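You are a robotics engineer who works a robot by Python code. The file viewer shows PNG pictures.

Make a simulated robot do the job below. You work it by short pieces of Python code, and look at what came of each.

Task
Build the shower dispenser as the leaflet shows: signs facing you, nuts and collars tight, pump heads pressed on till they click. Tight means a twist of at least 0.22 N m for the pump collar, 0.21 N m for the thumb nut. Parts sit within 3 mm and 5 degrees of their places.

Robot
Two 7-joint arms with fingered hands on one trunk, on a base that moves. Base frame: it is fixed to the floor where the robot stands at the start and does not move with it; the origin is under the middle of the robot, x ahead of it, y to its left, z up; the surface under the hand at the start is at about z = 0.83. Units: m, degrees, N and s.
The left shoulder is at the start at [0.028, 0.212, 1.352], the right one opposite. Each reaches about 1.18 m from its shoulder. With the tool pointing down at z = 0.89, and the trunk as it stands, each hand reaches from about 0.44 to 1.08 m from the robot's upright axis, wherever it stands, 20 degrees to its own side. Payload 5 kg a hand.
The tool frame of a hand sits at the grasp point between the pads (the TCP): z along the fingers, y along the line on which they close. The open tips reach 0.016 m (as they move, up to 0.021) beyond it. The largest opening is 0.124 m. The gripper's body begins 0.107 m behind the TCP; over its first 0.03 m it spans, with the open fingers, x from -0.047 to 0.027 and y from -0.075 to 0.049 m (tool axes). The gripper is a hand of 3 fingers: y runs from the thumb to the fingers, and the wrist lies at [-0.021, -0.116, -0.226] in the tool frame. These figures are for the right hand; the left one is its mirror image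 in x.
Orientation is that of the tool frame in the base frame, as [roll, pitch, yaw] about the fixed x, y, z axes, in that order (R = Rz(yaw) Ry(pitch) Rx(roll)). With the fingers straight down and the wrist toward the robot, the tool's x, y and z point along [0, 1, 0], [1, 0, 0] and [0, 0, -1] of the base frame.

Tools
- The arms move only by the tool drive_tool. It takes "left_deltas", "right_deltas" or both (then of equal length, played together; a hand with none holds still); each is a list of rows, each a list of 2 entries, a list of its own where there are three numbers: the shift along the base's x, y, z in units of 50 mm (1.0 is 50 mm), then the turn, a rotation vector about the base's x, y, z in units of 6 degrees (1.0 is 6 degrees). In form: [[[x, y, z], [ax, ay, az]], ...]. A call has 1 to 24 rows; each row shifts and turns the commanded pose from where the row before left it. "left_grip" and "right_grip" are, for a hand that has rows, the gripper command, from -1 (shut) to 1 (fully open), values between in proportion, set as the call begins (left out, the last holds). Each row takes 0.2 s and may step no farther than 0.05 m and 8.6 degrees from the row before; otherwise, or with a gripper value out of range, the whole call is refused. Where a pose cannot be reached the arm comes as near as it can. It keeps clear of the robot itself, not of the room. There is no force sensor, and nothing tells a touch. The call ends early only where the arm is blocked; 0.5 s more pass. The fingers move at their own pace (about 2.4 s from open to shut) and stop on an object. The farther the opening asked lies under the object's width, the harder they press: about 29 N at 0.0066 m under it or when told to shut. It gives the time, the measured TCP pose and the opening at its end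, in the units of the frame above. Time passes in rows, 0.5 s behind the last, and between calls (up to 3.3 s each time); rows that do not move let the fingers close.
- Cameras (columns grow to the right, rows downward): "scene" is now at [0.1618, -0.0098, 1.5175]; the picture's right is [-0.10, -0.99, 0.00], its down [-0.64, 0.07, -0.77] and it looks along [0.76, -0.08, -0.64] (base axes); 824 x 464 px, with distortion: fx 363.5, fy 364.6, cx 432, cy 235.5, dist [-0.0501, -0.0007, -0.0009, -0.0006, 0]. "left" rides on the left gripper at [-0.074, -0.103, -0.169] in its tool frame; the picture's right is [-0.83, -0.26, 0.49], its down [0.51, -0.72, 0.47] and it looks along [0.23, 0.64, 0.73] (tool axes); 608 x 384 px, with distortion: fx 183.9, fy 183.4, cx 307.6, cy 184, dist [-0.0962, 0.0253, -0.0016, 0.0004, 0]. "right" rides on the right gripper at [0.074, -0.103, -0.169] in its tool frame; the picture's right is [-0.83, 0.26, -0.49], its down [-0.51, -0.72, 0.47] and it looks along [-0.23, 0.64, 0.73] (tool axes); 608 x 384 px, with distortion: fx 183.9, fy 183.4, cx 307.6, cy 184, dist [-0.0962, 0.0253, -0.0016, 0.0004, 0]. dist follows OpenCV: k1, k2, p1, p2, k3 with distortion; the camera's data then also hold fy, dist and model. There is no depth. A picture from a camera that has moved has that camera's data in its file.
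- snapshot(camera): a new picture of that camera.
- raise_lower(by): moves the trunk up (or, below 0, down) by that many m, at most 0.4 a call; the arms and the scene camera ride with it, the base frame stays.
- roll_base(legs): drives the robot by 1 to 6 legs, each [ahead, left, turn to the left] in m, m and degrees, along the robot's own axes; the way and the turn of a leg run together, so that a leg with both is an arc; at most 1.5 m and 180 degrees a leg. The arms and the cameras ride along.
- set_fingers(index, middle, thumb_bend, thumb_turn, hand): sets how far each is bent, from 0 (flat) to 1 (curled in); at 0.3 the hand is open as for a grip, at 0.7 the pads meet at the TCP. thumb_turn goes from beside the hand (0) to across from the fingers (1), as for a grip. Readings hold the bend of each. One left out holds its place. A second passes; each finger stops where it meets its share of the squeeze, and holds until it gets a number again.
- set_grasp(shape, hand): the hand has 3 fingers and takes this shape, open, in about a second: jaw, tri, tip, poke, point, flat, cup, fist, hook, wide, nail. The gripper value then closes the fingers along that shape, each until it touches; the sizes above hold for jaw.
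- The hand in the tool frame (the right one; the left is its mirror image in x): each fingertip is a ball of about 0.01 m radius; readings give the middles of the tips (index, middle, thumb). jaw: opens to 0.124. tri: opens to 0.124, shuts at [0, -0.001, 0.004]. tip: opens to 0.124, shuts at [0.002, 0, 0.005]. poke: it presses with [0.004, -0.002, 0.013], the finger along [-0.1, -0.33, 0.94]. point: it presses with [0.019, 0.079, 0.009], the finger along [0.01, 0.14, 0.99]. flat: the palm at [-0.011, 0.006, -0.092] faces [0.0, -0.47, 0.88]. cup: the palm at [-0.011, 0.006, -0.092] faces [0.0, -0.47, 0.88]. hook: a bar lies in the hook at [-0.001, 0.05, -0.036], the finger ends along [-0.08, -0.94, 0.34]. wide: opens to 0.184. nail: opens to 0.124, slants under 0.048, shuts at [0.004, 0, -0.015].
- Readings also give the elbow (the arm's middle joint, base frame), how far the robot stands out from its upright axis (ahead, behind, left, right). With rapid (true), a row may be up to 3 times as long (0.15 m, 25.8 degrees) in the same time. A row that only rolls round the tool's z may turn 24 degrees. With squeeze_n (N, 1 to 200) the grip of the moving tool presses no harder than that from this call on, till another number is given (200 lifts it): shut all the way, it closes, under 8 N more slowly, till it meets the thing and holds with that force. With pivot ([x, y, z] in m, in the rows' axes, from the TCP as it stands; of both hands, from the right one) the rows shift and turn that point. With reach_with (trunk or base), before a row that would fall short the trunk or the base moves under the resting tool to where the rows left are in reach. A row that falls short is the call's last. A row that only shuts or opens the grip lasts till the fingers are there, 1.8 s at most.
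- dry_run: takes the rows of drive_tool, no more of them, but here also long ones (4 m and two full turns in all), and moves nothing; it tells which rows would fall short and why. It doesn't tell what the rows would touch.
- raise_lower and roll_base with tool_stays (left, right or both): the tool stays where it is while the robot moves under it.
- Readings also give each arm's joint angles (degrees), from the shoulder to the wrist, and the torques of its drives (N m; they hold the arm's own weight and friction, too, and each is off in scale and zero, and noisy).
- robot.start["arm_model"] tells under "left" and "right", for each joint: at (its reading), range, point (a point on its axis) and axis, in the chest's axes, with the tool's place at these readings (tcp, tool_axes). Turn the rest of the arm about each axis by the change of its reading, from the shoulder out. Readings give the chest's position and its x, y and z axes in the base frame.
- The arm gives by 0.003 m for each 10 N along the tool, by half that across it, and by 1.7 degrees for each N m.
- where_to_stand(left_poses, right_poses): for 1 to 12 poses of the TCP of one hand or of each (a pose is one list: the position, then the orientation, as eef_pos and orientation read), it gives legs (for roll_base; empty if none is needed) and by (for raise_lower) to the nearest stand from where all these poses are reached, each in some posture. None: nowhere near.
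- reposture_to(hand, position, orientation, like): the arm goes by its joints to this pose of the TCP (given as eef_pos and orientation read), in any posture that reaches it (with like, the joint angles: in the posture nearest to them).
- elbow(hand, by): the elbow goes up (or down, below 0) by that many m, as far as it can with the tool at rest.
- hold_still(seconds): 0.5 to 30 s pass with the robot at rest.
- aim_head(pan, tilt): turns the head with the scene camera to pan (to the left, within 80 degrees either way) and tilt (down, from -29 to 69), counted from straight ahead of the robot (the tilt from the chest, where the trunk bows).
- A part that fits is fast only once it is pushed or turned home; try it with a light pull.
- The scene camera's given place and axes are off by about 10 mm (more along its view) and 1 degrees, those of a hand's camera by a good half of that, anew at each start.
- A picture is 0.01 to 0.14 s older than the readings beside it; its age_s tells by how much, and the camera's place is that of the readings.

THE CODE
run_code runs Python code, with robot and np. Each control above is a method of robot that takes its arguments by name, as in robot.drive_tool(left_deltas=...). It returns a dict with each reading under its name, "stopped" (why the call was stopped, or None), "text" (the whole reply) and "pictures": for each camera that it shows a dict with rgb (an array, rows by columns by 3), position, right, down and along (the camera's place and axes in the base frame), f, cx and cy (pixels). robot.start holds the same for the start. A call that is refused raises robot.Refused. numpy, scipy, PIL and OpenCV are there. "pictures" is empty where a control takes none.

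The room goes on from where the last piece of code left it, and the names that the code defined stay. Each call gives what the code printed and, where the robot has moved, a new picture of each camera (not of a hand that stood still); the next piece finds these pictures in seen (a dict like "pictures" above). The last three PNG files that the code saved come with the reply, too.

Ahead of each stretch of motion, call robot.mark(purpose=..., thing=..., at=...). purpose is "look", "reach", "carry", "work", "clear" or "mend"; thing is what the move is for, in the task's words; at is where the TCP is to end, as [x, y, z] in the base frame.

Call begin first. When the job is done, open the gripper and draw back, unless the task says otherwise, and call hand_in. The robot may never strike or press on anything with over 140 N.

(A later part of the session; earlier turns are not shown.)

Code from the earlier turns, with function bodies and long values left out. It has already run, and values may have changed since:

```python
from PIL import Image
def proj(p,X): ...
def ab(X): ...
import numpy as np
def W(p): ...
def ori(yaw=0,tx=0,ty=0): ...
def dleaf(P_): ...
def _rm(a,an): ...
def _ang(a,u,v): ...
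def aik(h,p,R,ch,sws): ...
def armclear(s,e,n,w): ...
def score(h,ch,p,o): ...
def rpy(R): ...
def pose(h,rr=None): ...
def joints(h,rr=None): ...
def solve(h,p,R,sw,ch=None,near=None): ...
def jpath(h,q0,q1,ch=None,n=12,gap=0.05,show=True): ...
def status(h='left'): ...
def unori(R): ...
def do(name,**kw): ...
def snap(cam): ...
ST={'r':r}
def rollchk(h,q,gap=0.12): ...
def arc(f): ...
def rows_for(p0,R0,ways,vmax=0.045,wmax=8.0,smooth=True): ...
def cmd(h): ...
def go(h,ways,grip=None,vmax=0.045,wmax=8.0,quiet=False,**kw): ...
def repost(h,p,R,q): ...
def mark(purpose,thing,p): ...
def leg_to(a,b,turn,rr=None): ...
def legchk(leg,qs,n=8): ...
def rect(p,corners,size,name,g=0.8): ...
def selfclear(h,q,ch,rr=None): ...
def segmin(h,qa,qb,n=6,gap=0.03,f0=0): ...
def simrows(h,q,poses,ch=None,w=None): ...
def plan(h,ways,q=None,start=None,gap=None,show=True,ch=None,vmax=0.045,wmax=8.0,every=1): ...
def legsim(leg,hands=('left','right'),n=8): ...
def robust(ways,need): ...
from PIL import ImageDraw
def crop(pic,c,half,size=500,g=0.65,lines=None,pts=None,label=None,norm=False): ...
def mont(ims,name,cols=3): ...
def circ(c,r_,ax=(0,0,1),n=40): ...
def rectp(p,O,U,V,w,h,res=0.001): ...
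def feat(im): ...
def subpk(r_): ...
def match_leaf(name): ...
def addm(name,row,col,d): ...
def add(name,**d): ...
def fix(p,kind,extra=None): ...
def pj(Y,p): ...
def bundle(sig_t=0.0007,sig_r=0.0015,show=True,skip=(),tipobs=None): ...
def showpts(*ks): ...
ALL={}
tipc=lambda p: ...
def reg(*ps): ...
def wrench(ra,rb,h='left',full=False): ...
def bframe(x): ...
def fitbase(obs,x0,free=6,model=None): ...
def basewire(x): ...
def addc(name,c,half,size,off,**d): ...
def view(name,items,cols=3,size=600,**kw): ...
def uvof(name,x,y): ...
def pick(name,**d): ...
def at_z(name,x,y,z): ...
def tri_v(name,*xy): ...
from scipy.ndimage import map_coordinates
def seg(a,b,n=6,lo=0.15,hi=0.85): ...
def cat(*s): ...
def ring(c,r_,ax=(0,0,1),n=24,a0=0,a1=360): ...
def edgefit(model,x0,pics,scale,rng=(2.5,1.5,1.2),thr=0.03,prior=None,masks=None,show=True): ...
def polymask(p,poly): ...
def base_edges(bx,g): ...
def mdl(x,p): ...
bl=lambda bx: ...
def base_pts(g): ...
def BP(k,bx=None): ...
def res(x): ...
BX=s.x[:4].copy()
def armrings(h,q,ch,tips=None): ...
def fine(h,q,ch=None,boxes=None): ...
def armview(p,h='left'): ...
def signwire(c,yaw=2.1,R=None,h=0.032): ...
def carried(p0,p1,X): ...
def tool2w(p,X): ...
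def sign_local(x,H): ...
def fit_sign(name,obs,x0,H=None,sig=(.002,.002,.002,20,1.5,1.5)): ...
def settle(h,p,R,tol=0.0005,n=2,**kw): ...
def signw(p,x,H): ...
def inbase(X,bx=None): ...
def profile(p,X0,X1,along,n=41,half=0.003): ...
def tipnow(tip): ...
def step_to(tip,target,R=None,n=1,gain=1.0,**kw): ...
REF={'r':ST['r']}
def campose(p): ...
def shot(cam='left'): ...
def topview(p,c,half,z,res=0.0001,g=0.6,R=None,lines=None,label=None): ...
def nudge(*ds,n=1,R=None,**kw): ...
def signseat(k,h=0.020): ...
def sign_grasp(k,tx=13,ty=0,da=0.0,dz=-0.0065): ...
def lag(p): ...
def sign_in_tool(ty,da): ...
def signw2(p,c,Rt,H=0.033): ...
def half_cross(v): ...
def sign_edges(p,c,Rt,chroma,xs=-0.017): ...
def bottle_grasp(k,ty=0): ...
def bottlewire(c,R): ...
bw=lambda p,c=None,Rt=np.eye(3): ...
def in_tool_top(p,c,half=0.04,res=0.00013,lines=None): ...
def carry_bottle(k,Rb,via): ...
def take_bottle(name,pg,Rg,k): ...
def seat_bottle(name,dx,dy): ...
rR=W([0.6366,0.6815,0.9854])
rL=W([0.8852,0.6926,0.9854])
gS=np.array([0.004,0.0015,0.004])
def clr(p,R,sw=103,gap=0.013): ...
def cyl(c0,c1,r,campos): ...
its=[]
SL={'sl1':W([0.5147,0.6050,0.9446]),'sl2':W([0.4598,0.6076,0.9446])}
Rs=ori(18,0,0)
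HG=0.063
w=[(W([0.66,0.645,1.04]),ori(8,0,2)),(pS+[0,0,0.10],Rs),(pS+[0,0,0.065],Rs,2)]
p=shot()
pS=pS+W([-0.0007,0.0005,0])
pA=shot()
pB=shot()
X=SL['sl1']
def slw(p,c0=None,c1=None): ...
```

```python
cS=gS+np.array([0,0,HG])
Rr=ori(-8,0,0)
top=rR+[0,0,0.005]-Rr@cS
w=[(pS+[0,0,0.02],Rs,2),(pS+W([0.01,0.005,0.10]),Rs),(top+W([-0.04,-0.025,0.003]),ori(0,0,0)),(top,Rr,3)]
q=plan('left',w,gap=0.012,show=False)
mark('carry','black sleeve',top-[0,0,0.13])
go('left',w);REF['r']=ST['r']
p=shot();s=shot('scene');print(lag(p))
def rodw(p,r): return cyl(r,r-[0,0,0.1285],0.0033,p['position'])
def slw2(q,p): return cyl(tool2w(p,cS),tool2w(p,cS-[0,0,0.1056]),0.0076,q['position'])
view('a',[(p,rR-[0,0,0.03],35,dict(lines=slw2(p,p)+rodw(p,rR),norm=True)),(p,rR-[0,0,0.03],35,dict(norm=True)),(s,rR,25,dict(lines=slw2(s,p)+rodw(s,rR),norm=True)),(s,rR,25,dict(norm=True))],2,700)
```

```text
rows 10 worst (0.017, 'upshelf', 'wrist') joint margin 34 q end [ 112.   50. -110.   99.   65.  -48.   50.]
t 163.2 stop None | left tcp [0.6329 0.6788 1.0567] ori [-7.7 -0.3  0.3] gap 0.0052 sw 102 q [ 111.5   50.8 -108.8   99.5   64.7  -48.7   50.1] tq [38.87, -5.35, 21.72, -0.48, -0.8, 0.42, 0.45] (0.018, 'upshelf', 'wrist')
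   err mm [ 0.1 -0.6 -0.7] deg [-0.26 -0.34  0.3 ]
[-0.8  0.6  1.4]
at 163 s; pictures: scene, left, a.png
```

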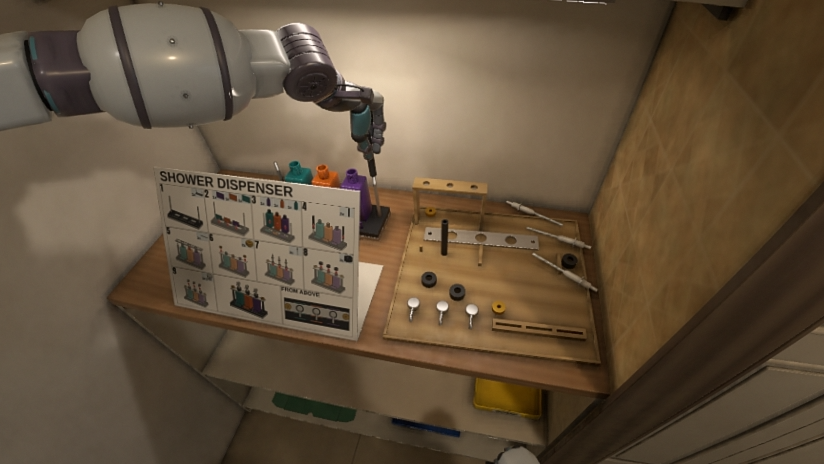

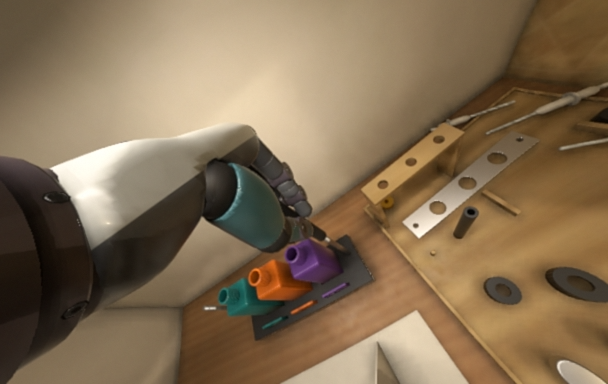

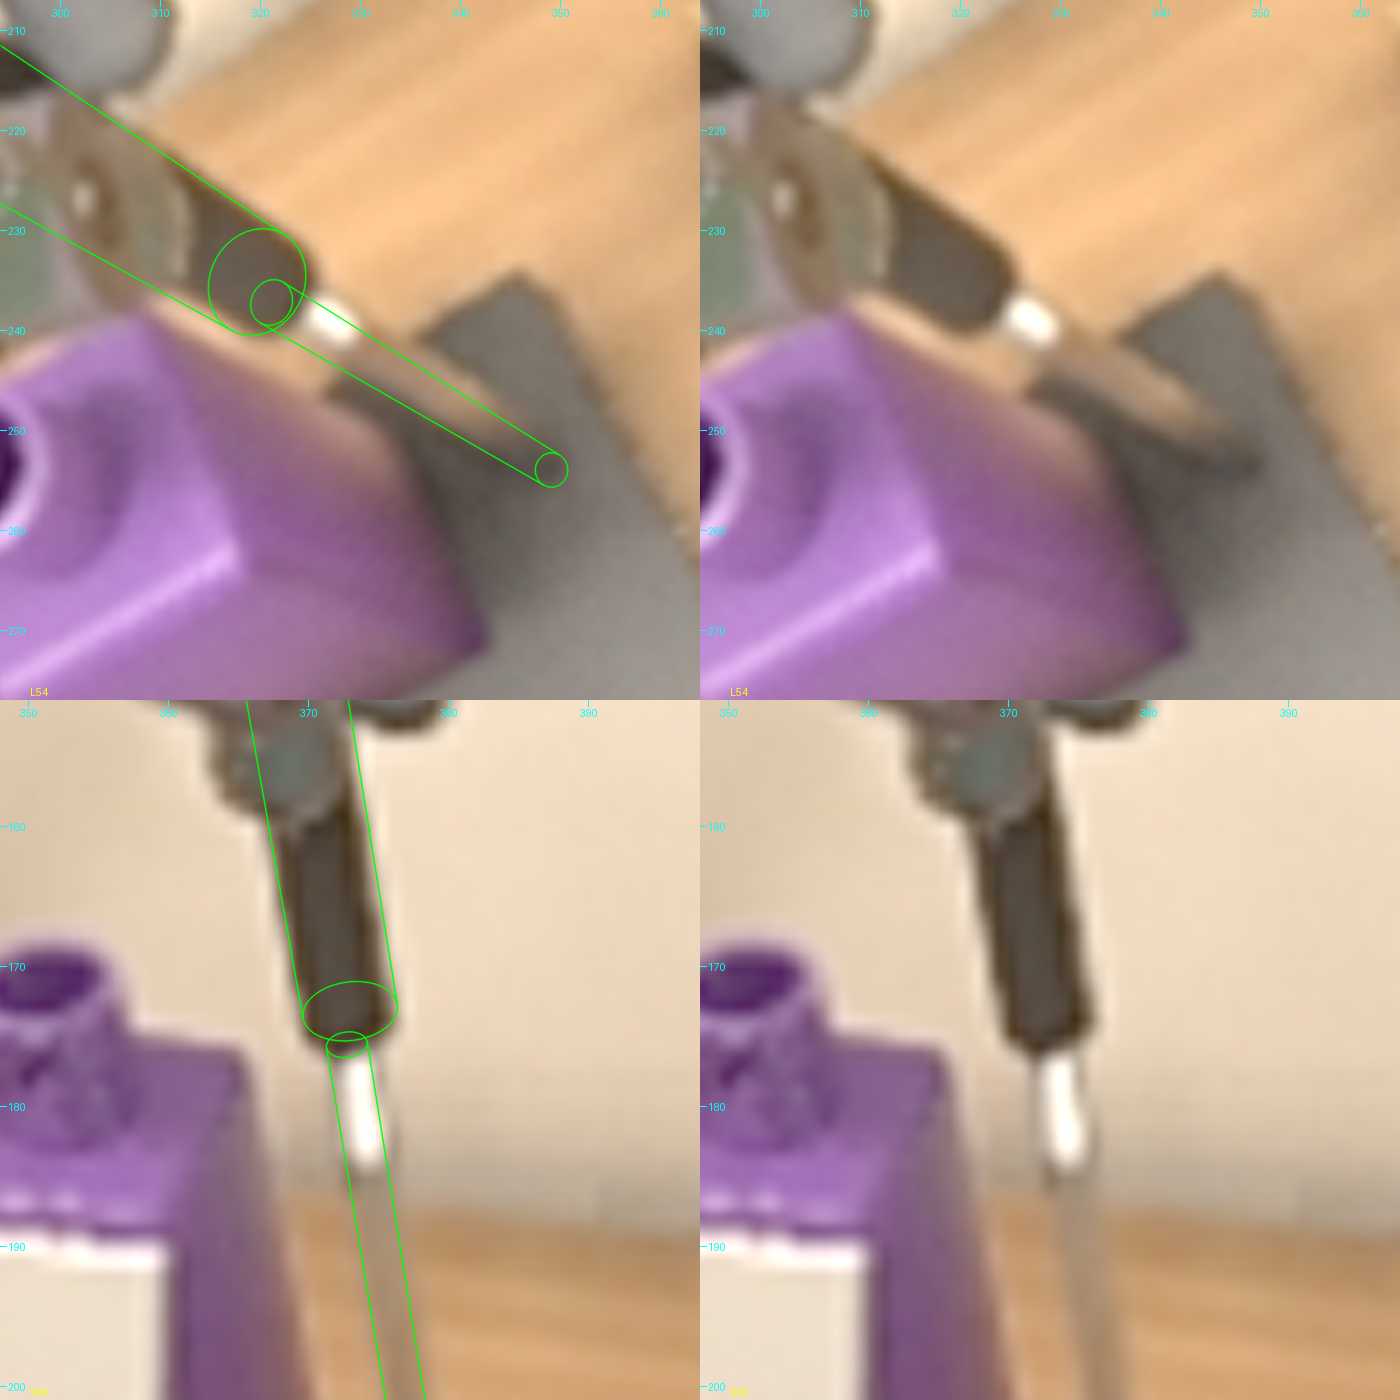

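```python
def sideview(p,c,half=0.015,z0=-0.04,z1=0.04,res=0.00006,g=0.7,zres=None,lines=None):
    "picture on the upright plane through c that faces the camera; u to the picture's right"
    d=c-p['position'];d[2]=0;d/=np.linalg.norm(d);u=np.array([d[1],-d[0],0]);zres=zres or res*2
    w=int(2*half/res);h=int((z1-z0)/zres)
    U,Z=np.meshgrid((np.arange(w)+0.5)*res-half,z1-(np.arange(h)+0.5)*zres)
    X=c+U[...,None]*u+Z[...,None]*np.array([0,0,1.]);uv=proj(p,X.reshape(-1,3))
    im=np.stack([map_coordinates(p['rgb'][...,k].astype(float),[uv[:,1],uv[:,0]],order=3) for k in range(3)],-1).reshape(h,w,3)
    im=(255*np.clip(im/np.percentile(im,99.7),0,1)**g).astype(np.uint8)
    I=Image.fromarray(im);D=ImageDraw.Draw(I);st=5 if half<0.03 else 10
    for k in range(-100,101,st):
        x=(half+k/1000)/res
        if 0<x<w:D.line([(x,0),(x,7)],fill=(0,255,255));D.text((x-6,8),'%d'%k,fill=(0,255,255))
    for k in range(-200,201,10):
        y=(z1-k/1000)/zres
        if 0<y<h:D.line([(0,y),(7,y)],fill=(0,255,255));D.text((9,y-5),'%d'%k,fill=(0,255,255))
    for x in lines or [0]:
        for y in range(0,h,16):D.line([((half+x)/res,y),((half+x)/res,y+6)],fill=(0,255,0))
    D.text((30,h-14),p['name']+' u=%s'%ab(u).round(2)[:2],fill=(255,255,0));return np.array(I)
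def sideprof(p,c,za,zb,half=0.015,n=121,chan=None):
    d=c-p['position'];d[2]=0;d/=np.linalg.norm(d);u=np.array([d[1],-d[0],0])
    U,Z=np.meshgrid(np.linspace(-half,half,n),np.linspace(za,zb,25));X=c+U[...,None]*u+Z[...,None]*np.array([0,0,1.]);uv=proj(p,X.reshape(-1,3))
    im=np.stack([map_coordinates(p['rgb'][...,k].astype(float),[uv[:,1],uv[:,0]],order=3) for k in range(3)],-1).reshape(25,n,3).mean(0)
    return U[0]*1000,im,u
def edges_of(x,v,cen,wid):
    "steepest steps near cen -+ wid/2"
    from scipy.ndimage import gaussian_filter1d
    g=np.abs(gaussian_filter1d(v,2,order=1));out=[]
    for e in (cen-wid/2,cen+wid/2):
        m=np.abs(x-e)<2.5;i=np.argmax(g*m);k=np.abs(x-x[i])<2.0;wt=np.clip(g[k]-0.5*g[i],0,None);out.append((x[k]*wt).sum()/wt.sum())
    return np.round(out,2),round(np.mean(out),2)
mont([sideview(p,rR,z0=-0.06),sideview(s,rR,z0=-0.06)],'a.png',2)
for q,zs in ((p,[(0.008,0.016),(-0.024,-0.018),(-0.045,-0.035)]),(s,[(0.008,0.02),(0.02,0.035),(-0.022,-0.008),(-0.045,-0.03)])):
    for za,zb in zs:
        x,im,u=sideprof(q,rR,za,zb);print(q['name'],za,edges_of(x,im.mean(1),0,15 if za>0 else 6.5))
```

```text
L54 0.008 (array([-5.46,  9.51]), np.float64(2.03))
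L54 -0.024 (array([-0.07,  4.33]), np.float64(2.13))
L54 -0.045 (array([-2.14,  6.01]), np.float64(1.94))
S20 0.008 (array([-7.07,  8.24]), np.float64(0.58))
S20 0.02 (array([-7.08,  8.32]), np.float64(0.62))
S20 -0.022 (array([-1.25,  2.91]), np.float64(0.83))
S20 -0.045 (array([-4.02,  4.14]), np.float64(0.06))
at 163 s; pictures: a.png
```

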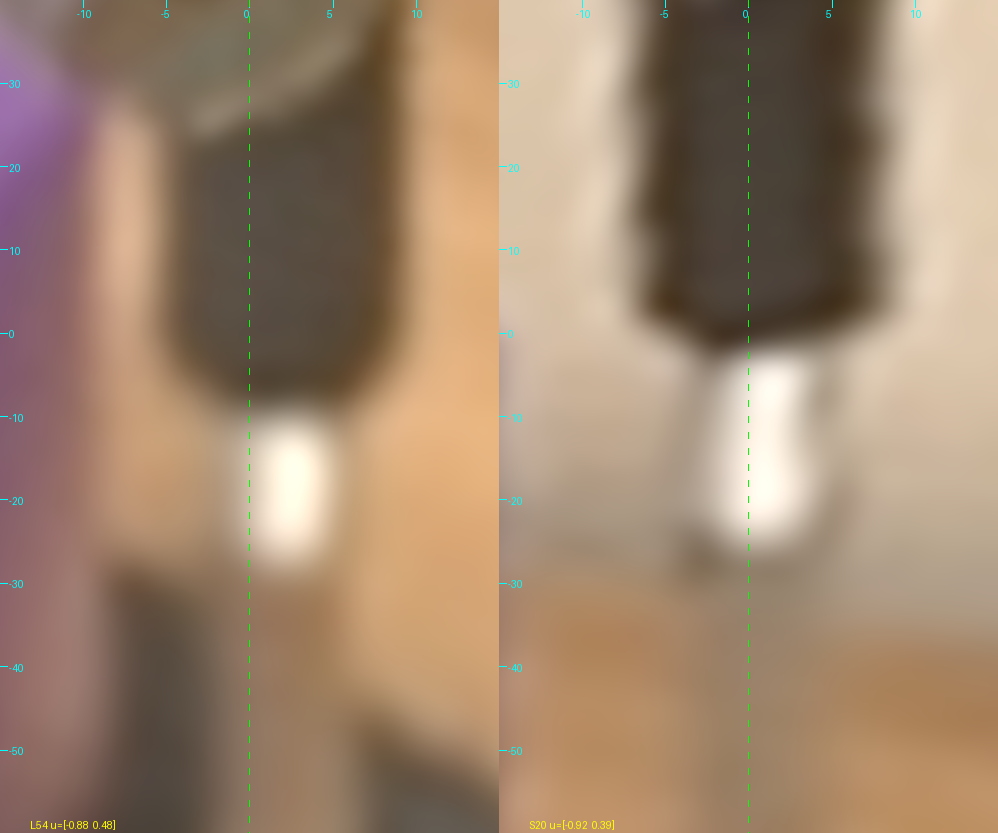

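```python
from scipy.optimize import minimize
def samp(p,X,chan=None):
    uv=proj(p,X.reshape(-1,3));g=p.get('_g')
    if g is None:
        from scipy.ndimage import spline_filter
        g=p['_g']=[spline_filter(p['rgb'][...,k].astype(float),3) for k in range(3)]
    return np.stack([map_coordinates(g[k],[uv[:,1],uv[:,0]],order=3,prefilter=False) for k in range(3)],-1).reshape(X.shape[:-1]+(3,))
def ringfit(p,c,r,sign=1,dr=0.0008,arc=(0,360),free_r=True,R=np.eye(3)):
    "centre of a circle in the plane of R's x,y; sign 1: brighter outside"
    t=np.radians(np.linspace(*arc,72,endpoint=False));e=np.stack([np.cos(t),np.sin(t),0*t],1)@R.T
    def f(x):
        cc=c+R@np.array([x[0],x[1],0])/1000;rr=r+(x[2]/1000 if free_r else 0)
        a=np.log(samp(p,cc+e*(rr+dr)).mean(1).clip(3));b=np.log(samp(p,cc+e*(rr-dr)).mean(1).clip(3))
        d=sign*(a-b) if sign else np.abs(a-b)
        return -np.mean(np.sign(d)*np.abs(d)**0.7)
    best=min((minimize(f,[i,j,0],method='Nelder-Mead',options=dict(xatol=0.02,fatol=1e-4,initial_simplex=np.array([i,j,0])+np.r_[[[0,0,0]],np.eye(3)*0.7])) for i in(-1.5,1.5) for j in(-1.5,1.5)),key=lambda o:o.fun)
    x=best.x;return c+R@np.array([x[0],x[1],0])/1000,r+(x[2]/1000 if free_r else 0),-best.fun
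NK={k:BP(k)+[0,0,0.989-BX[2]] for k in('p1','p2','p3')}
ims=[];NM={}
for n in ('L45','L46','L49','L50','L54'):
    q=ALL[n]
    for k in NK:
        if (n,k) in (('L45','p3'),('L46','p3'),('L49','p3'),('L45','p1')):continue
        c,r,sc=ringfit(q,NK[k],0.0085);NM[n,k]=c
        print(n,k,ab(c).round(4),(ab(c-NK[k])*1000).round(1),round(r*1000,2),round(sc,2),'cam',ab(q['position']).round(3))
        ims.append(topview(q,NK[k],(0.017,0.017),0.989,res=0.0001,lines=[circ(c,r),circ(c,0.0118)],label=n+k))
mont(ims,'a.png',4)
```

```text
L45 p2 [0.763  0.6835 0.989 ] [ 2.  -3.5  0. ] 5.93 0.24 cam [0.617 0.573 1.128]
L46 p1 [0.6885 0.6855 0.989 ] [-0.6  1.7  0. ] 8.71 0.82 cam [0.615 0.574 1.177]
L46 p2 [0.7623 0.6921 0.989 ] [1.4 5.1 0. ] 7.26 0.01 cam [0.615 0.574 1.177]
L49 p1 [0.6889 0.6824 0.989 ] [-0.2 -1.4  0. ] 8.84 0.92 cam [0.778 0.58  1.137]
L49 p2 [0.7615 0.6854 0.989 ] [ 0.6 -1.6  0. ] 8.87 0.93 cam [0.778 0.58  1.137]
L50 p1 [0.6878 0.6833 0.989 ] [-1.3 -0.5  0. ] 8.58 0.94 cam [0.78  0.579 1.187]
L50 p2 [0.7614 0.6863 0.989 ] [ 0.5 -0.7  0. ] 8.78 0.92 cam [0.78  0.579 1.187]
L50 p3 [0.8331 0.6896 0.989 ] [ 0.4 -0.7  0. ] 8.81 0.84 cam [0.78  0.579 1.187]
L54 p1 [0.6881 0.6854 0.989 ] [-1.   1.6  0. ] 8.49 0.74 cam [0.573 0.563 1.221]
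L54 p2 [0.7614 0.6881 0.989 ] [0.5 1.  0. ] 8.78 0.56 cam [0.573 0.563 1.221]
L54 p3 [0.8334 0.6914 0.989 ] [0.6 1.1 0. ] 8.84 0.51 cam [0.573 0.563 1.221]
at 163 s; pictures: a.png
```

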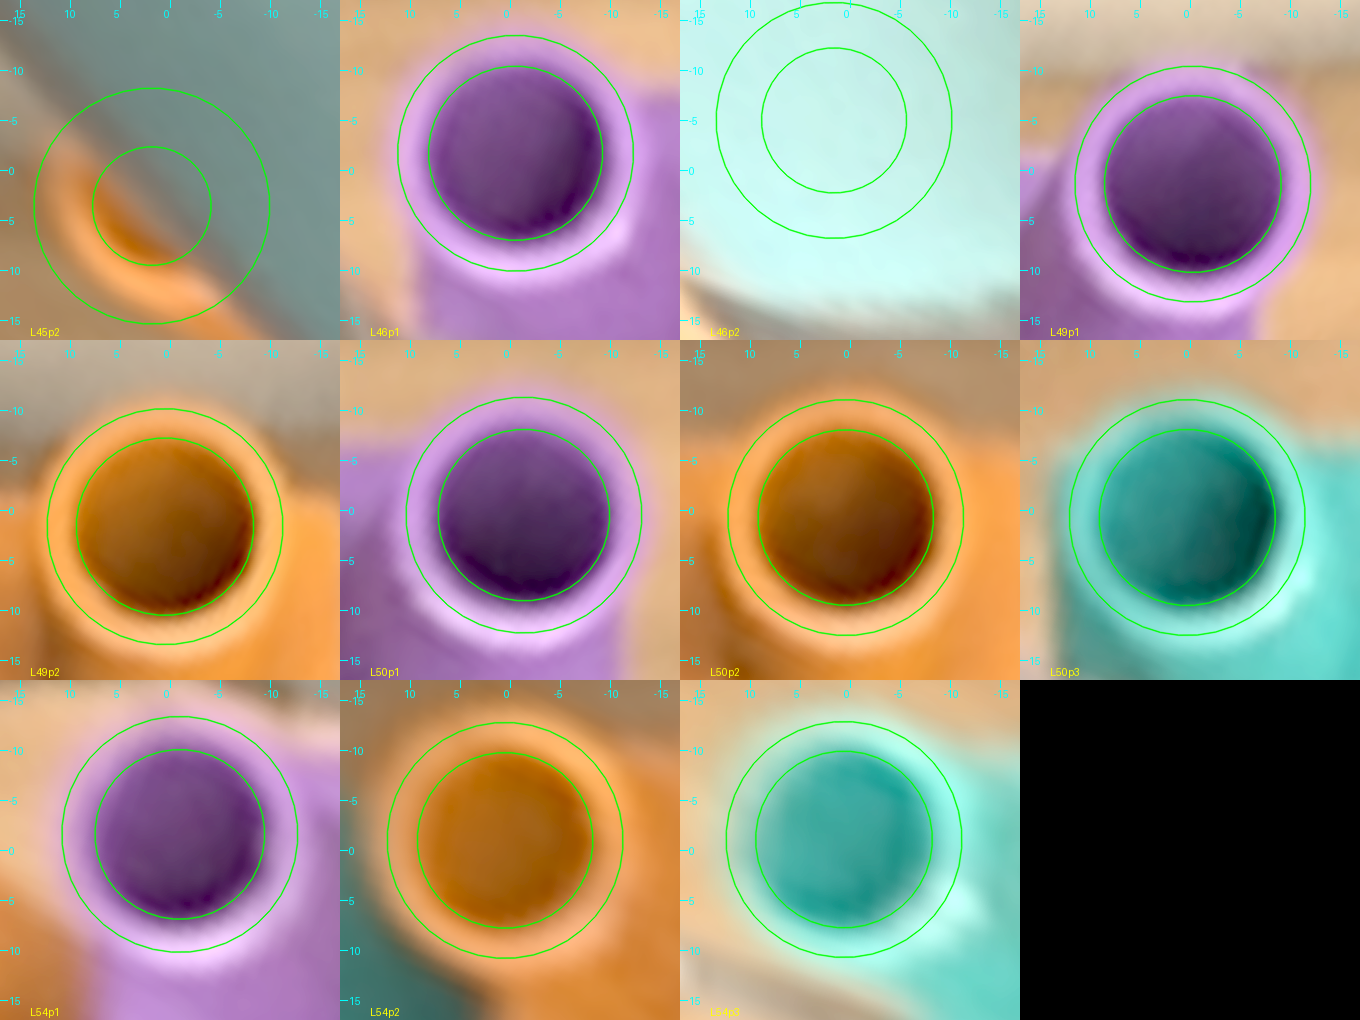

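```python
ims=[]
for n in ('L46','L49','L50','L54'):
    q=ALL[n];sh=NM[n,'p1']-NK['p1'];ims.append(sideview(q,rR+sh,z0=-0.07,z1=0.015,half=0.012,res=0.00007))
    for za,zb in [(-0.02,-0.008),(-0.05,-0.035)]:
        x,im,u=sideprof(q,rR+sh,za,zb);print(n,ab(u).round(2),za,edges_of(x,im.mean(1),0,6.5))
q=ALL['L54'];ims.append(sideview(q,rL+NM['L54','p3']-NK['p3'],z0=-0.07,z1=0.015,half=0.012,res=0.00007))
mont(ims,'a.png',5)
print(ab(tool2w(p,cS)-rR-(NM['L54','p1']-NK['p1']))*1000)
```

```text
L46 [-0.98  0.19  0.  ] -0.02 (array([-0.35,  3.07]), np.float64(1.36))
L46 [-0.98  0.19  0.  ] -0.05 (array([-2.94,  3.98]), np.float64(0.52))
L49 [-0.58 -0.81  0.  ] -0.02 (array([-2.41,  2.86]), np.float64(0.22))
L49 [-0.58 -0.81  0.  ] -0.05 (array([-4.54,  1.89]), np.float64(-1.32))
L50 [-0.58 -0.82  0.  ] -0.02 (array([-2.36,  3.04]), np.float64(0.34))
L50 [-0.58 -0.82  0.  ] -0.05 (array([-4.57,  3.96]), np.float64(-0.31))
L54 [-0.89  0.47  0.  ] -0.02 (array([-0.87,  2.61]), np.float64(0.87))
L54 [-0.89  0.47  0.  ] -0.05 (array([-3.78,  4.43]), np.float64(0.32))
[-0.1848 -0.8154  6.4012]
at 163 s; pictures: a.png
```

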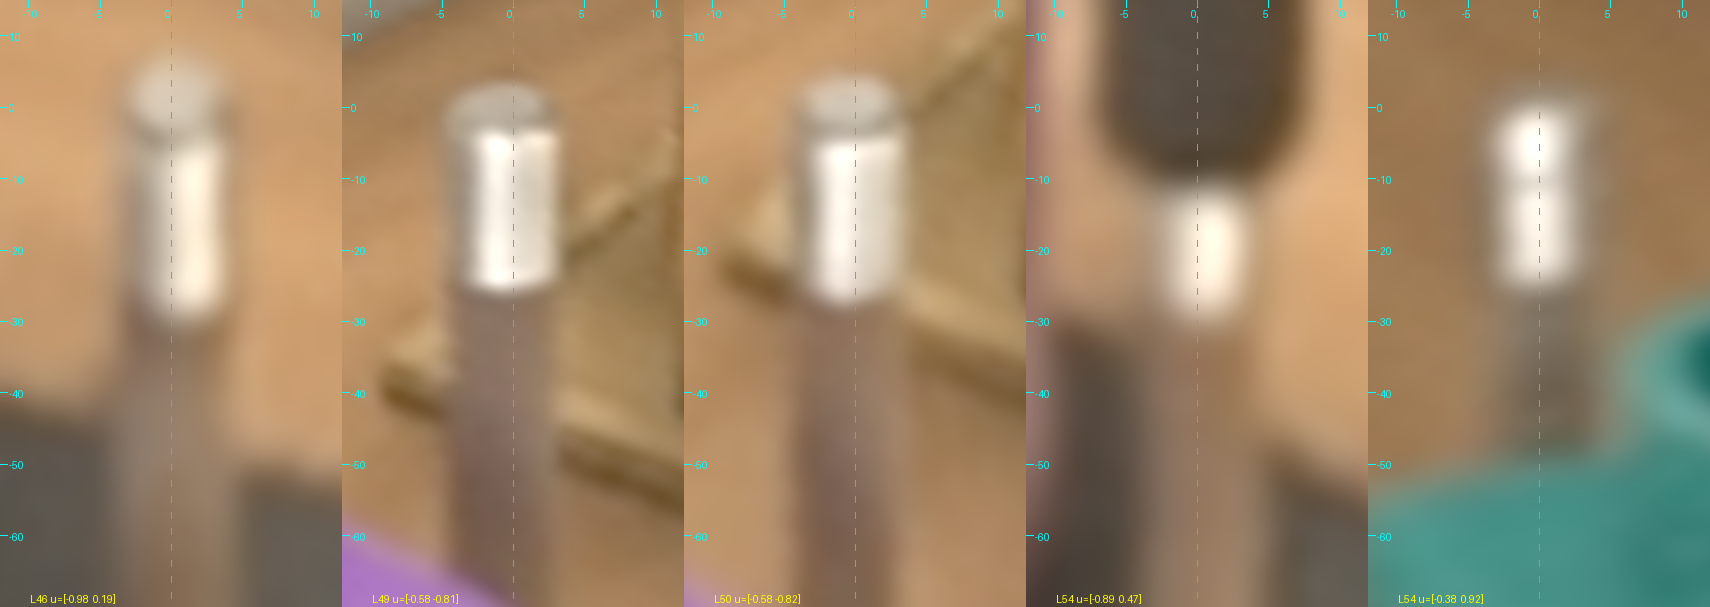

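```python
def endfit(p,c,r,R=None,sign=1,span=100):
    "fit the near half of the lower end circle of an upright cylinder"
    d=p['position']-c;R=np.eye(3) if R is None else R;dd=R.T@d;a0=np.degrees(np.arctan2(dd[1],dd[0]))
    return ringfit(p,c,r,sign=sign,arc=(a0-span,a0+span),free_r=False,R=R)
ims=[]
for n in ('L52','L53','L54'):
    q=ALL[n];c,r,sc=endfit(q,tool2w(q,cS),0.0076,span=85);print(n,((c-q['pose'][0])@q['pose'][1]*1000).round(2),sc)
    ims.append(in_tool_top(q,cS,half=0.02,res=0.00008,lines=[circ(c,r)]))
mont(ims,'a.png',3)
q=ALL['L51'];c,r,sc=endfit(q,SL['sl1']-[0,0,0.1056],0.0076,span=85);c2,r2,_=ringfit(q,SL['sl1'],0.0045);print(ab(c),ab(c2),r2)
for n in ('L22','L23','L45','L52'):
    for k in SL:
        c2,r2,sc=ringfit(ALL[n],SL[k],0.0045,dr=0.0004);print(n,k,ab(c2).round(4),round(r2*1000,2),round(sc,2))
```

```text
L52 [ 3.94  2.1  67.  ] 0.8707356051693732
L53 [ 3.58  2.22 67.  ] 0.8611377584444635
L54 [ 3.07  0.99 67.  ] 0.7475700046200919
[0.5149 0.6067 0.839 ] [0.5141 0.6058 0.9446] 0.0028819133015080887
L22 sl1 [0.5154 0.6047 0.9446] 3.96 1.64
L22 sl2 [0.464  0.6101 0.9446] 0.4 0.92
L23 sl1 [0.5155 0.6054 0.9446] 3.51 1.53
L23 sl2 [0.4614 0.6079 0.9446] 3.87 1.36
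L45 sl1 [0.5136 0.6045 0.9446] 3.69 1.57
L45 sl2 [0.4589 0.6066 0.9446] 3.99 1.28
L52 sl1 [0.5128 0.6055 0.9446] 4.19 0.09
L52 sl2 [0.4582 0.608  0.9446] 3.37 1.14
at 163 s; pictures: a.png
```

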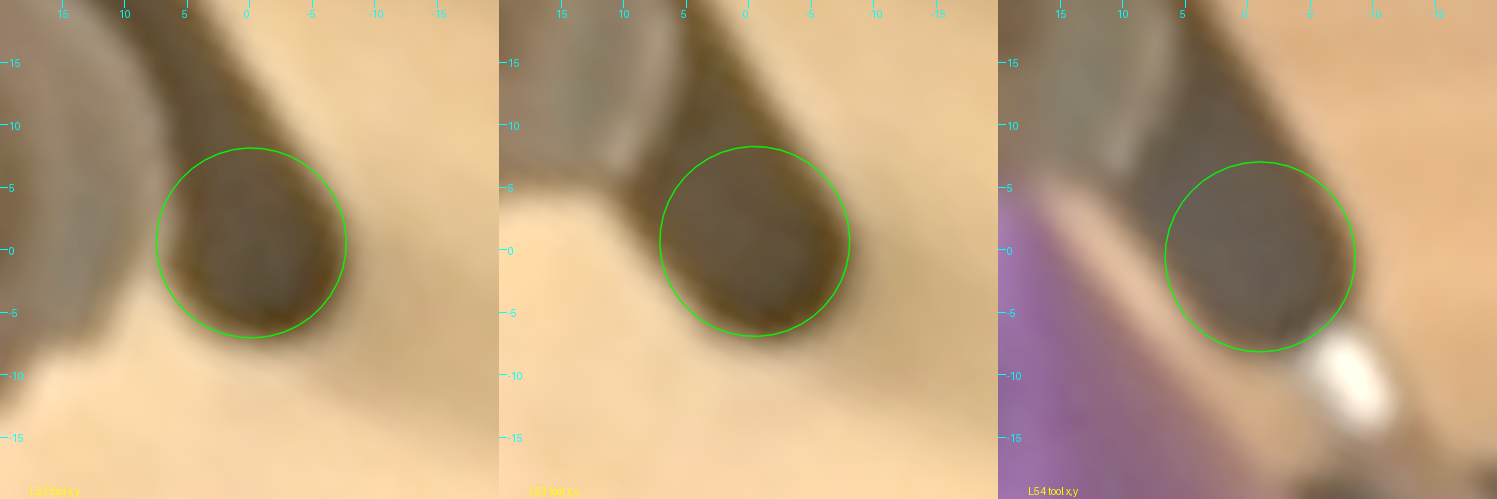

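```python
nudge((0.7,-1.3,-1.5),(0,0,-8.5,3))
p=shot();s=shot('scene');print(lag(p))
c,r,sc=endfit(p,tool2w(p,cS),0.0076,span=85);print(((c-p['pose'][0])@p['pose'][1]*1000).round(2),sc, ST['r']['left_fingertips'])
n1,_,_=ringfit(p,NK['p1'],0.0087);sh=n1-NK['p1'];print('rel rod',ab(c-rR-sh)*1000-[-0.1,0.74,0])
mont([sideview(p,rR,z0=-0.06),sideview(s,rR,z0=-0.06)],'a.png',2)
```

```text
t 164.5 off cmd mm [ 0.7  1.5 -0.6] F [ 0.5 -0.6  0.2] gap 0.0054 tq [-0.34, -0.73, 0.38, 0.22]
[ 0.3 -0.9  0. ]
[ 2.87  1.53 67.  ] 0.7118523841413451 [[-0.0097, 0.0101, 0.0044], [0.0143, 0.0132, 0.0044], [-0.0014, -0.012, 0.0031]]
rel rod [ 0.6324 -0.6376 -4.9733]
at 165 s; pictures: scene, left, a.png
```

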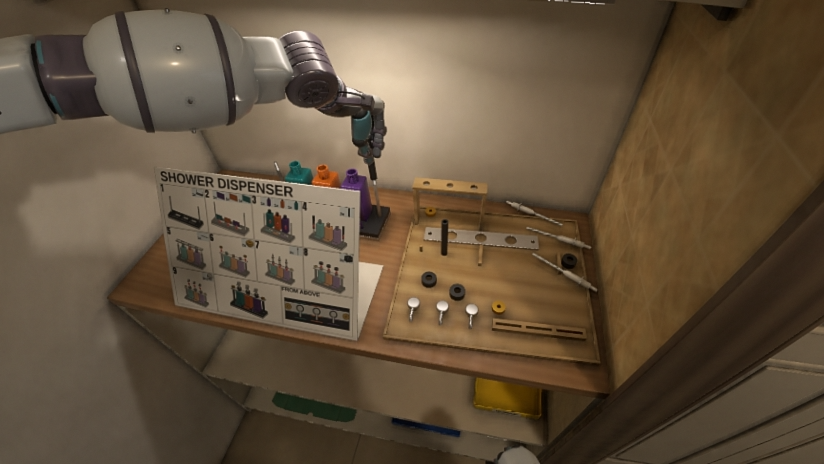

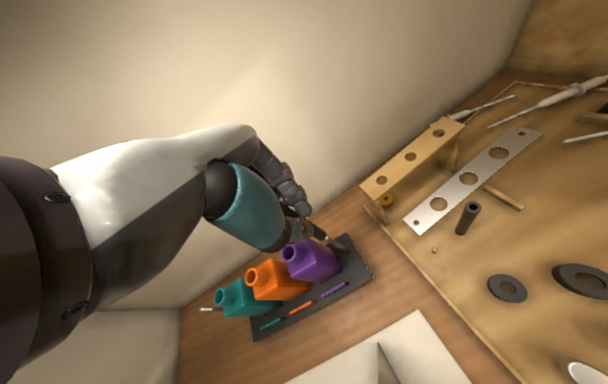

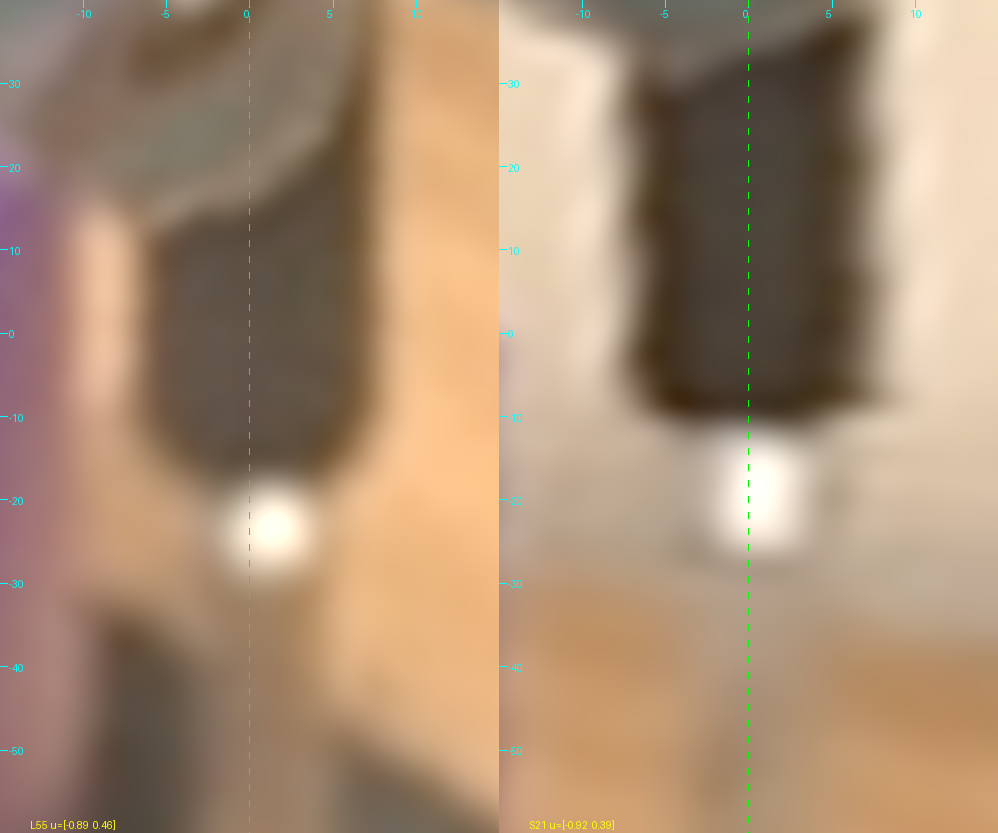

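```python
nudge((0,0,-10,1),(0,0,-55,3))
F=wrench(REF['r'],ST['r']);assert np.linalg.norm(F)<5
nudge((0,0,-45,3),(0,0,-11,2))
p=shot();print(lag(p),tool2w(p,cS)[2]-BX[2]);status('left')
c,r,sc=endfit(p,tool2w(p,cS),0.0076,span=85);print(((c-p['pose'][0])@p['pose'][1]*1000).round(2),sc, ST['r']['left_fingertips'])
view('a',[(p,tool2w(p,cS),40,dict(lines=slw2(p,p)+bl(BX),norm=True)),(p,tool2w(p,cS),40,dict(norm=True))],2,700)
```

```text
t 165.8 off cmd mm [-0.3  0.3  1.6] F [1.  0.3 1.3] gap 0.0053 tq [-0.81, -1.07, 0.39, 0.43]
  t 167.1 off cmd mm [-0.7  2.5  1.5] F [ 2.7 -3.5  1.9] gap 0.0053 tq [0.04, -0.89, -0.22, 0.35]
[-1.6 -2.7  2.2] 0.004650042950728905
t 167.1 stop None | left tcp [0.6329 0.6783 0.9279] ori [-7.9 -0.1  0.1] gap 0.0053 sw 106 q [ 101.5   48.  -111.6   94.7   53.6  -40.6   56.7] tq [39.03, 0.11, 19.42, 0.04, -0.89, -0.22, 0.35] (0.026, 'leaflet', 'wrist')
[ 3.65  1.6  67.  ] 0.42752169149181973 [[-0.0097, 0.0101, 0.0044], [0.0144, 0.0122, 0.0054], [-0.0005, -0.0126, 0.0026]]
at 167 s; pictures: scene, left, a.png
```

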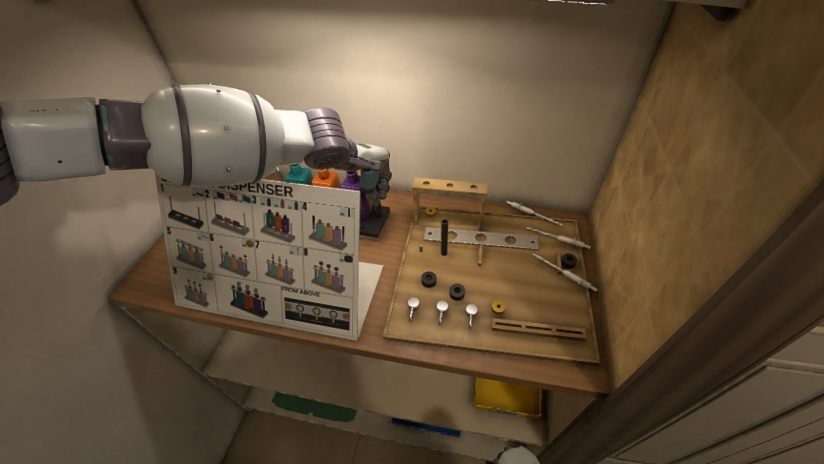

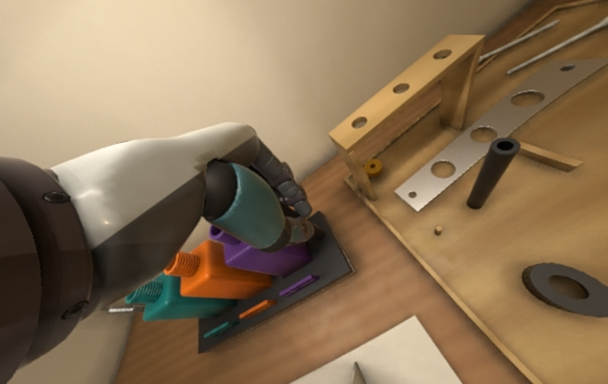

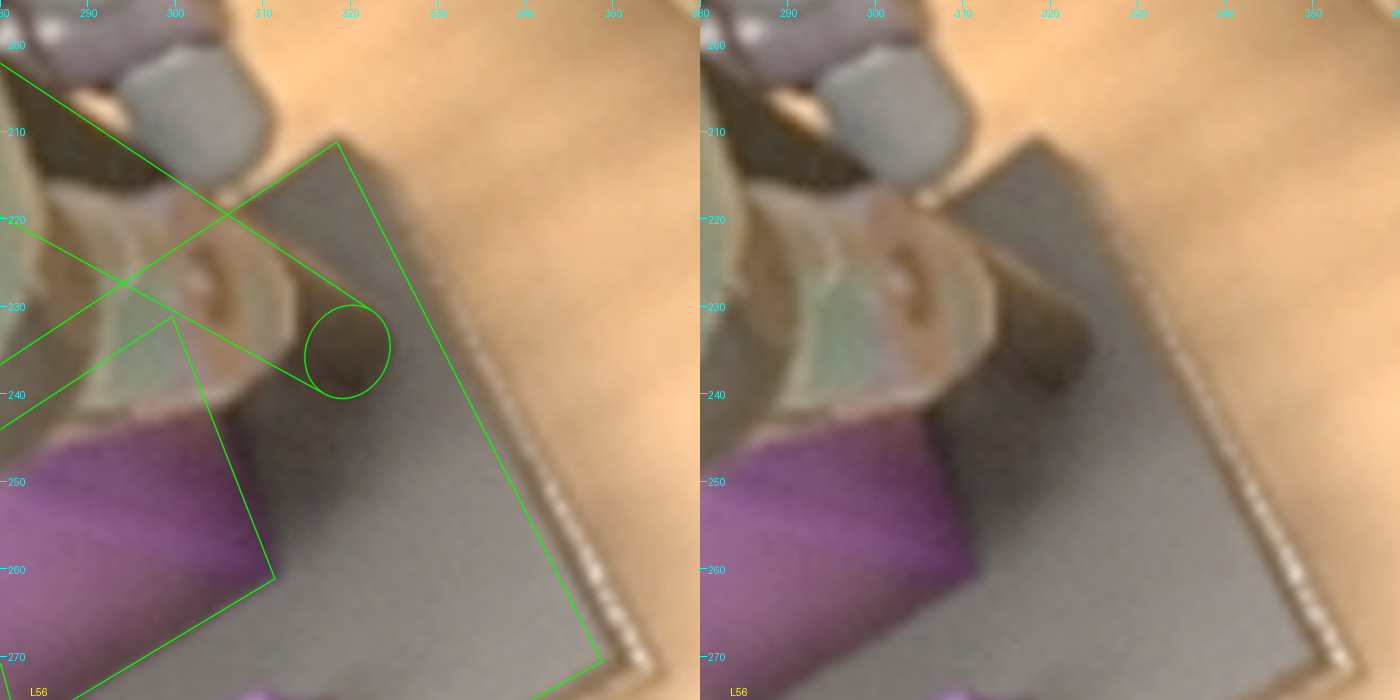

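```python
nudge((0,0,-3,1))
mark('clear','black sleeve',cmd('left')[0]+[0,0,0.09])
nudge((0,0,0),grip=-0.45)
p0,R0=cmd('left')
Rs=ori(8,0,0)
pS=SL['sl2']+[0,0,-0.1056+HG]-Rs@gS
w=[(p0+[0,0,0.075],R0),(p0+W([-0.025,-0.01,0.098]),R0)]
w2=[(pS+W([0.02,0.01,0.10]),Rs),(pS+[0,0,0.065],Rs,2)]
q=plan('left',w+w2+[(pS,Rs)],gap=0.035,show=False)
go('left',w,quiet=True)
pC=shot()
mark('reach','black sleeve',pS)
go('left',w2)
p=shot();print(lag(p))
X=SL['sl2'];c,r,sc=ringfit(p,X,0.0042);c2,r,sc=endfit(p,X-[0,0,0.1056],0.0076,span=85);print(ab(c).round(4),ab(c2).round(4),((c-p['pose'][0])@p['pose'][1]*1000).round(2))
view('a',[(pC,rR-[0,0,0.06],50,dict(lines=cyl(rR-[0,0,0.1285],rR-[0,0,0.023],0.0076,pC['position']),norm=True)),(p,X-[0,0,0.04],50,dict(lines=cyl(X,X-[0,0,0.1056],0.0076,p['position']),norm=True))],2,700)
```

```text
t 167.5 off cmd mm [0.2 2.7 2.4] F [ 1.9 -2.9  0.4] gap 0.0053 tq [0.15, -0.78, -0.09, 0.34]
  t 169.1 off cmd mm [-0.8  2.   0.6] F [ 0.3 -3.   2.1] gap 0.0339 tq [0.61, -0.54, 0.39, 0.36]
rows 11 worst (0.032, 'leaflet', 'fore') joint margin 35 q end [  98.   33. -111.  105.   39.  -67.   95.]
t 171.9 stop None | left tcp [0.4548 0.6068 0.9721] ori [ 8.  -0.2 -0.1] gap 0.034 sw 101 q [ 102.7   35.  -108.4  108.9   43.7  -70.    92.8] tq [38.82, -1.74, 19.99, 1.43, -1.16, -0.31, 0.38] (0.081, 'leaflet', 'fore')
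   err mm [-0.8  0.2  1.1] deg [-0.18  0.13 -0.  ]
[-0.6 -1.2 -0.3]
[0.4586 0.6059 0.9446] [0.4591 0.6067 0.839 ] [ 3.35  0.75 26.1 ]
at 172 s; pictures: scene, left, a.png
```

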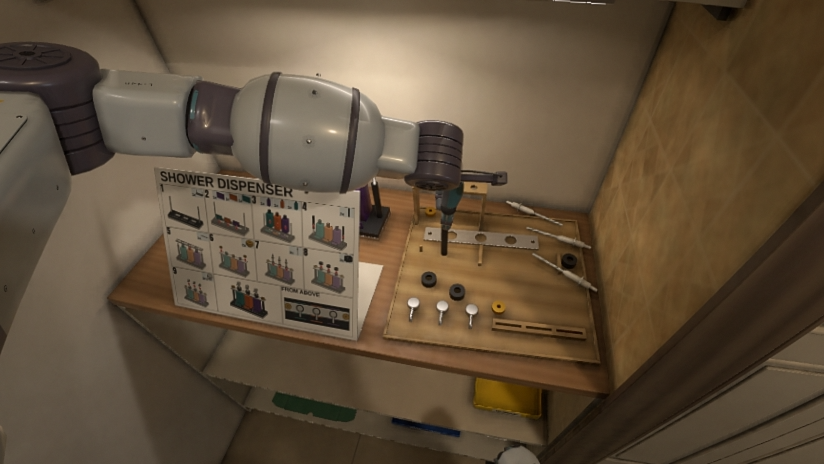

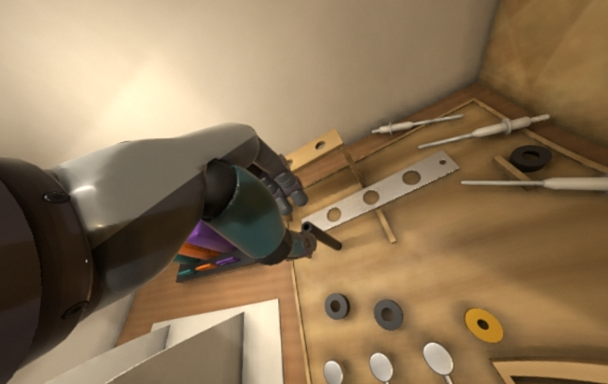

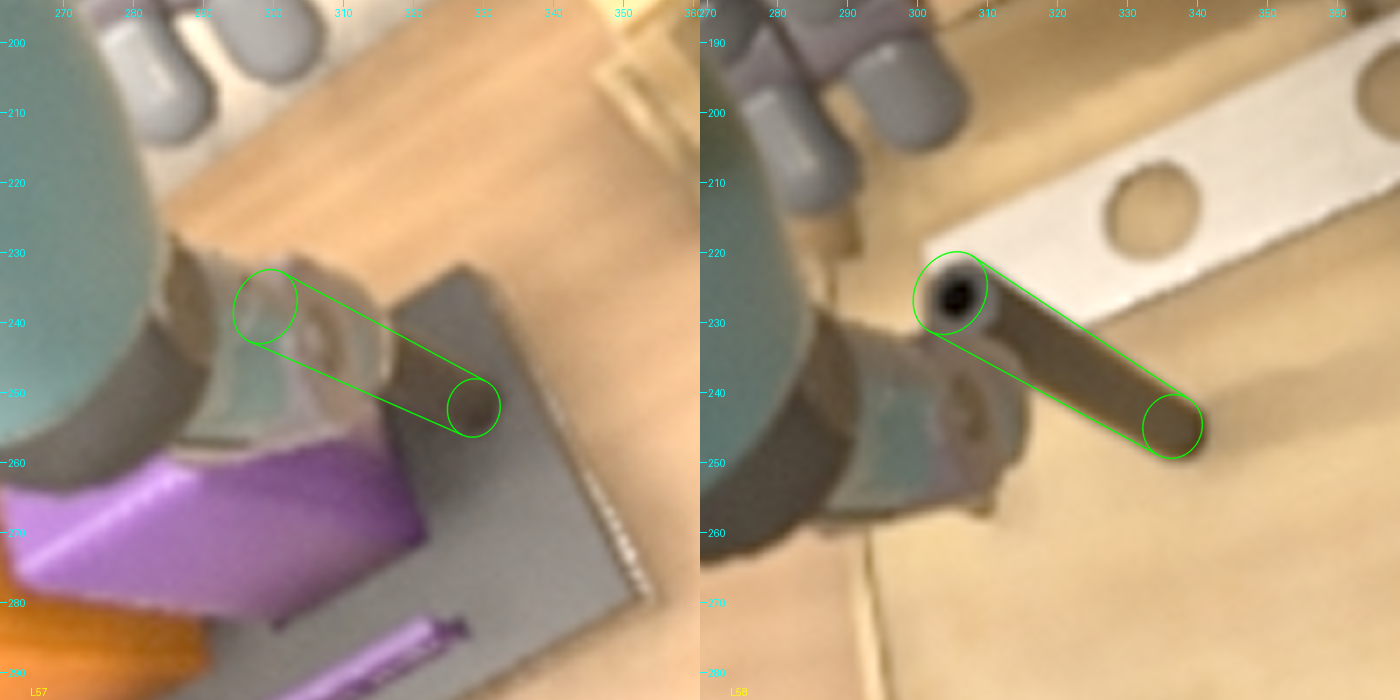

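```python
pS=pS+W([0,-0.0005,0])
go('left',[(pS+[0,0,0.015],Rs,2),(pS,Rs,2)],quiet=True);REF['r']=ST['r']
go('left',[(pS,Rs,1)],grip=-1,squeeze_n=8);print(ST['r']['left_fingertips'],wrench(REF['r'],ST['r']))
assert 0.003<ST['r']['left_finger_gap']<0.012
pB=shot();c,r,sc=endfit(pB,tool2w(pB,cS),0.0076,span=85);print(((c-pB['pose'][0])@pB['pose'][1]*1000).round(2),sc,c[2])
Rr=ori(8,0,0)
top=rL+W([0.0,0.0015,0.005])-Rr@np.array([0.0032,0.0014,0.067])
w=[(pS+[0,0,0.02],Rs,2),(pS+W([0.005,0.003,0.09]),Rs),(W([0.58,0.62,1.04]),Rs),(W([0.78,0.635,1.05]),Rs),(top+W([-0.015,-0.03,0.002]),Rr),(top,Rr,3)]
q=plan('left',w,gap=0.012,show=False)
mark('carry','black sleeve',top-[0,0,0.13])
go('left',w);REF['r']=ST['r']
p=shot();s=shot('scene');print(lag(p))
c,r,sc=endfit(p,tool2w(p,cS),0.0076,span=85);print(((c-p['pose'][0])@p['pose'][1]*1000).round(2),sc, ST['r']['left_fingertips'])
for k in NK:
    n1,r,sc=ringfit(p,NK[k],0.0087);NM[p['name'],k]=n1;print(k,(ab(n1-NK[k])*1000).round(1),r,sc)
print('sleeve rel rL',ab(c-rL)*1000)
mont([sideview(p,rL,z0=-0.06),sideview(s,rL,z0=-0.06)],'a.png',2)
for q,zs in ((p,[(0.008,0.016),(-0.024,-0.018),(-0.045,-0.035)]),(s,[(0.008,0.02),(-0.022,-0.008)])):
    for za,zb in zs:
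        x,im,u=sideprof(q,rL,za,zb);print(q['name'],za,edges_of(x,im.mean(1),0,15 if za>0 else 6.5))
```

```text
t 175.0 stop None | left tcp [0.4539 0.606  0.9079] ori [ 7.9 -0.2 -0.1] gap 0.0065 sw 102 q [  98.1   33.5 -110.7  105.7   38.4  -67.    95.4] tq [39.57, -1.7, 19.87, 1.92, -1.22, -0.4, 0.36] (0.033, 'leaflet', 'fore')
   err mm [-1.7 -0.2  1.9] deg [-0.18  0.13 -0.1 ]
[[-0.0096, 0.0121, 0.0048], [0.0155, 0.0123, 0.0045], [-0.0003, -0.0136, 0.0033]] [ 0.1  0.5 -0.8]
[ 2.83  1.15 67.  ] 0.8805348380759017 0.8398517426971852
rows 18 worst (0.016, 'upshelf', 'wrist') joint margin 33 q end [ 112.   62. -110.   86.   72.  -46.   38.]
t 179.0 stop None | left tcp [0.8829 0.6913 1.0562] ori [8. 0. 0.] gap 0.0061 sw 102 q [ 111.5   62.2 -109.4   86.3   71.9  -46.4   38.7] tq [35.85, -6.27, 21.82, -0.81, -0.5, 0.78, 0.34] (0.017, 'upshelf', 'wrist')
   err mm [ 1.1 -1.9 -1.2] deg [-0.  0. -0.]
[ 0.8 -1.2 -0.3]
[ 0.29  1.8  67.  ] 0.6620140569907615 [[-0.0085, 0.0118, 0.0034], [0.0155, 0.0123, 0.0045], [-0.0003, -0.0134, 0.0027]]
p1 [-0.2 -0.2  0. ] 0.008727085318731032 1.0671199873232786
p2 [ 1.  -0.6  0. ] 0.008659194896335255 0.9393731797897229
p3 [ 0.7 -0.5  0. ] 0.00863985367855403 0.8513515399426842
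sleeve rel rL [-2.0259  1.1393  4.712 ]
L60 0.008 (array([-5.57,  9.46]), np.float64(1.94))
L60 -0.024 (array([-2.04,  2.27]), np.float64(0.11))
L60 -0.045 (array([-4.13,  3.19]), np.float64(-0.47))
S22 0.008 (array([-6.32,  9.2 ]), np.float64(1.44))
S22 -0.022 (array([-1.94,  1.64]), np.float64(-0.15))
at 179 s; pictures: scene, left, a.png
```

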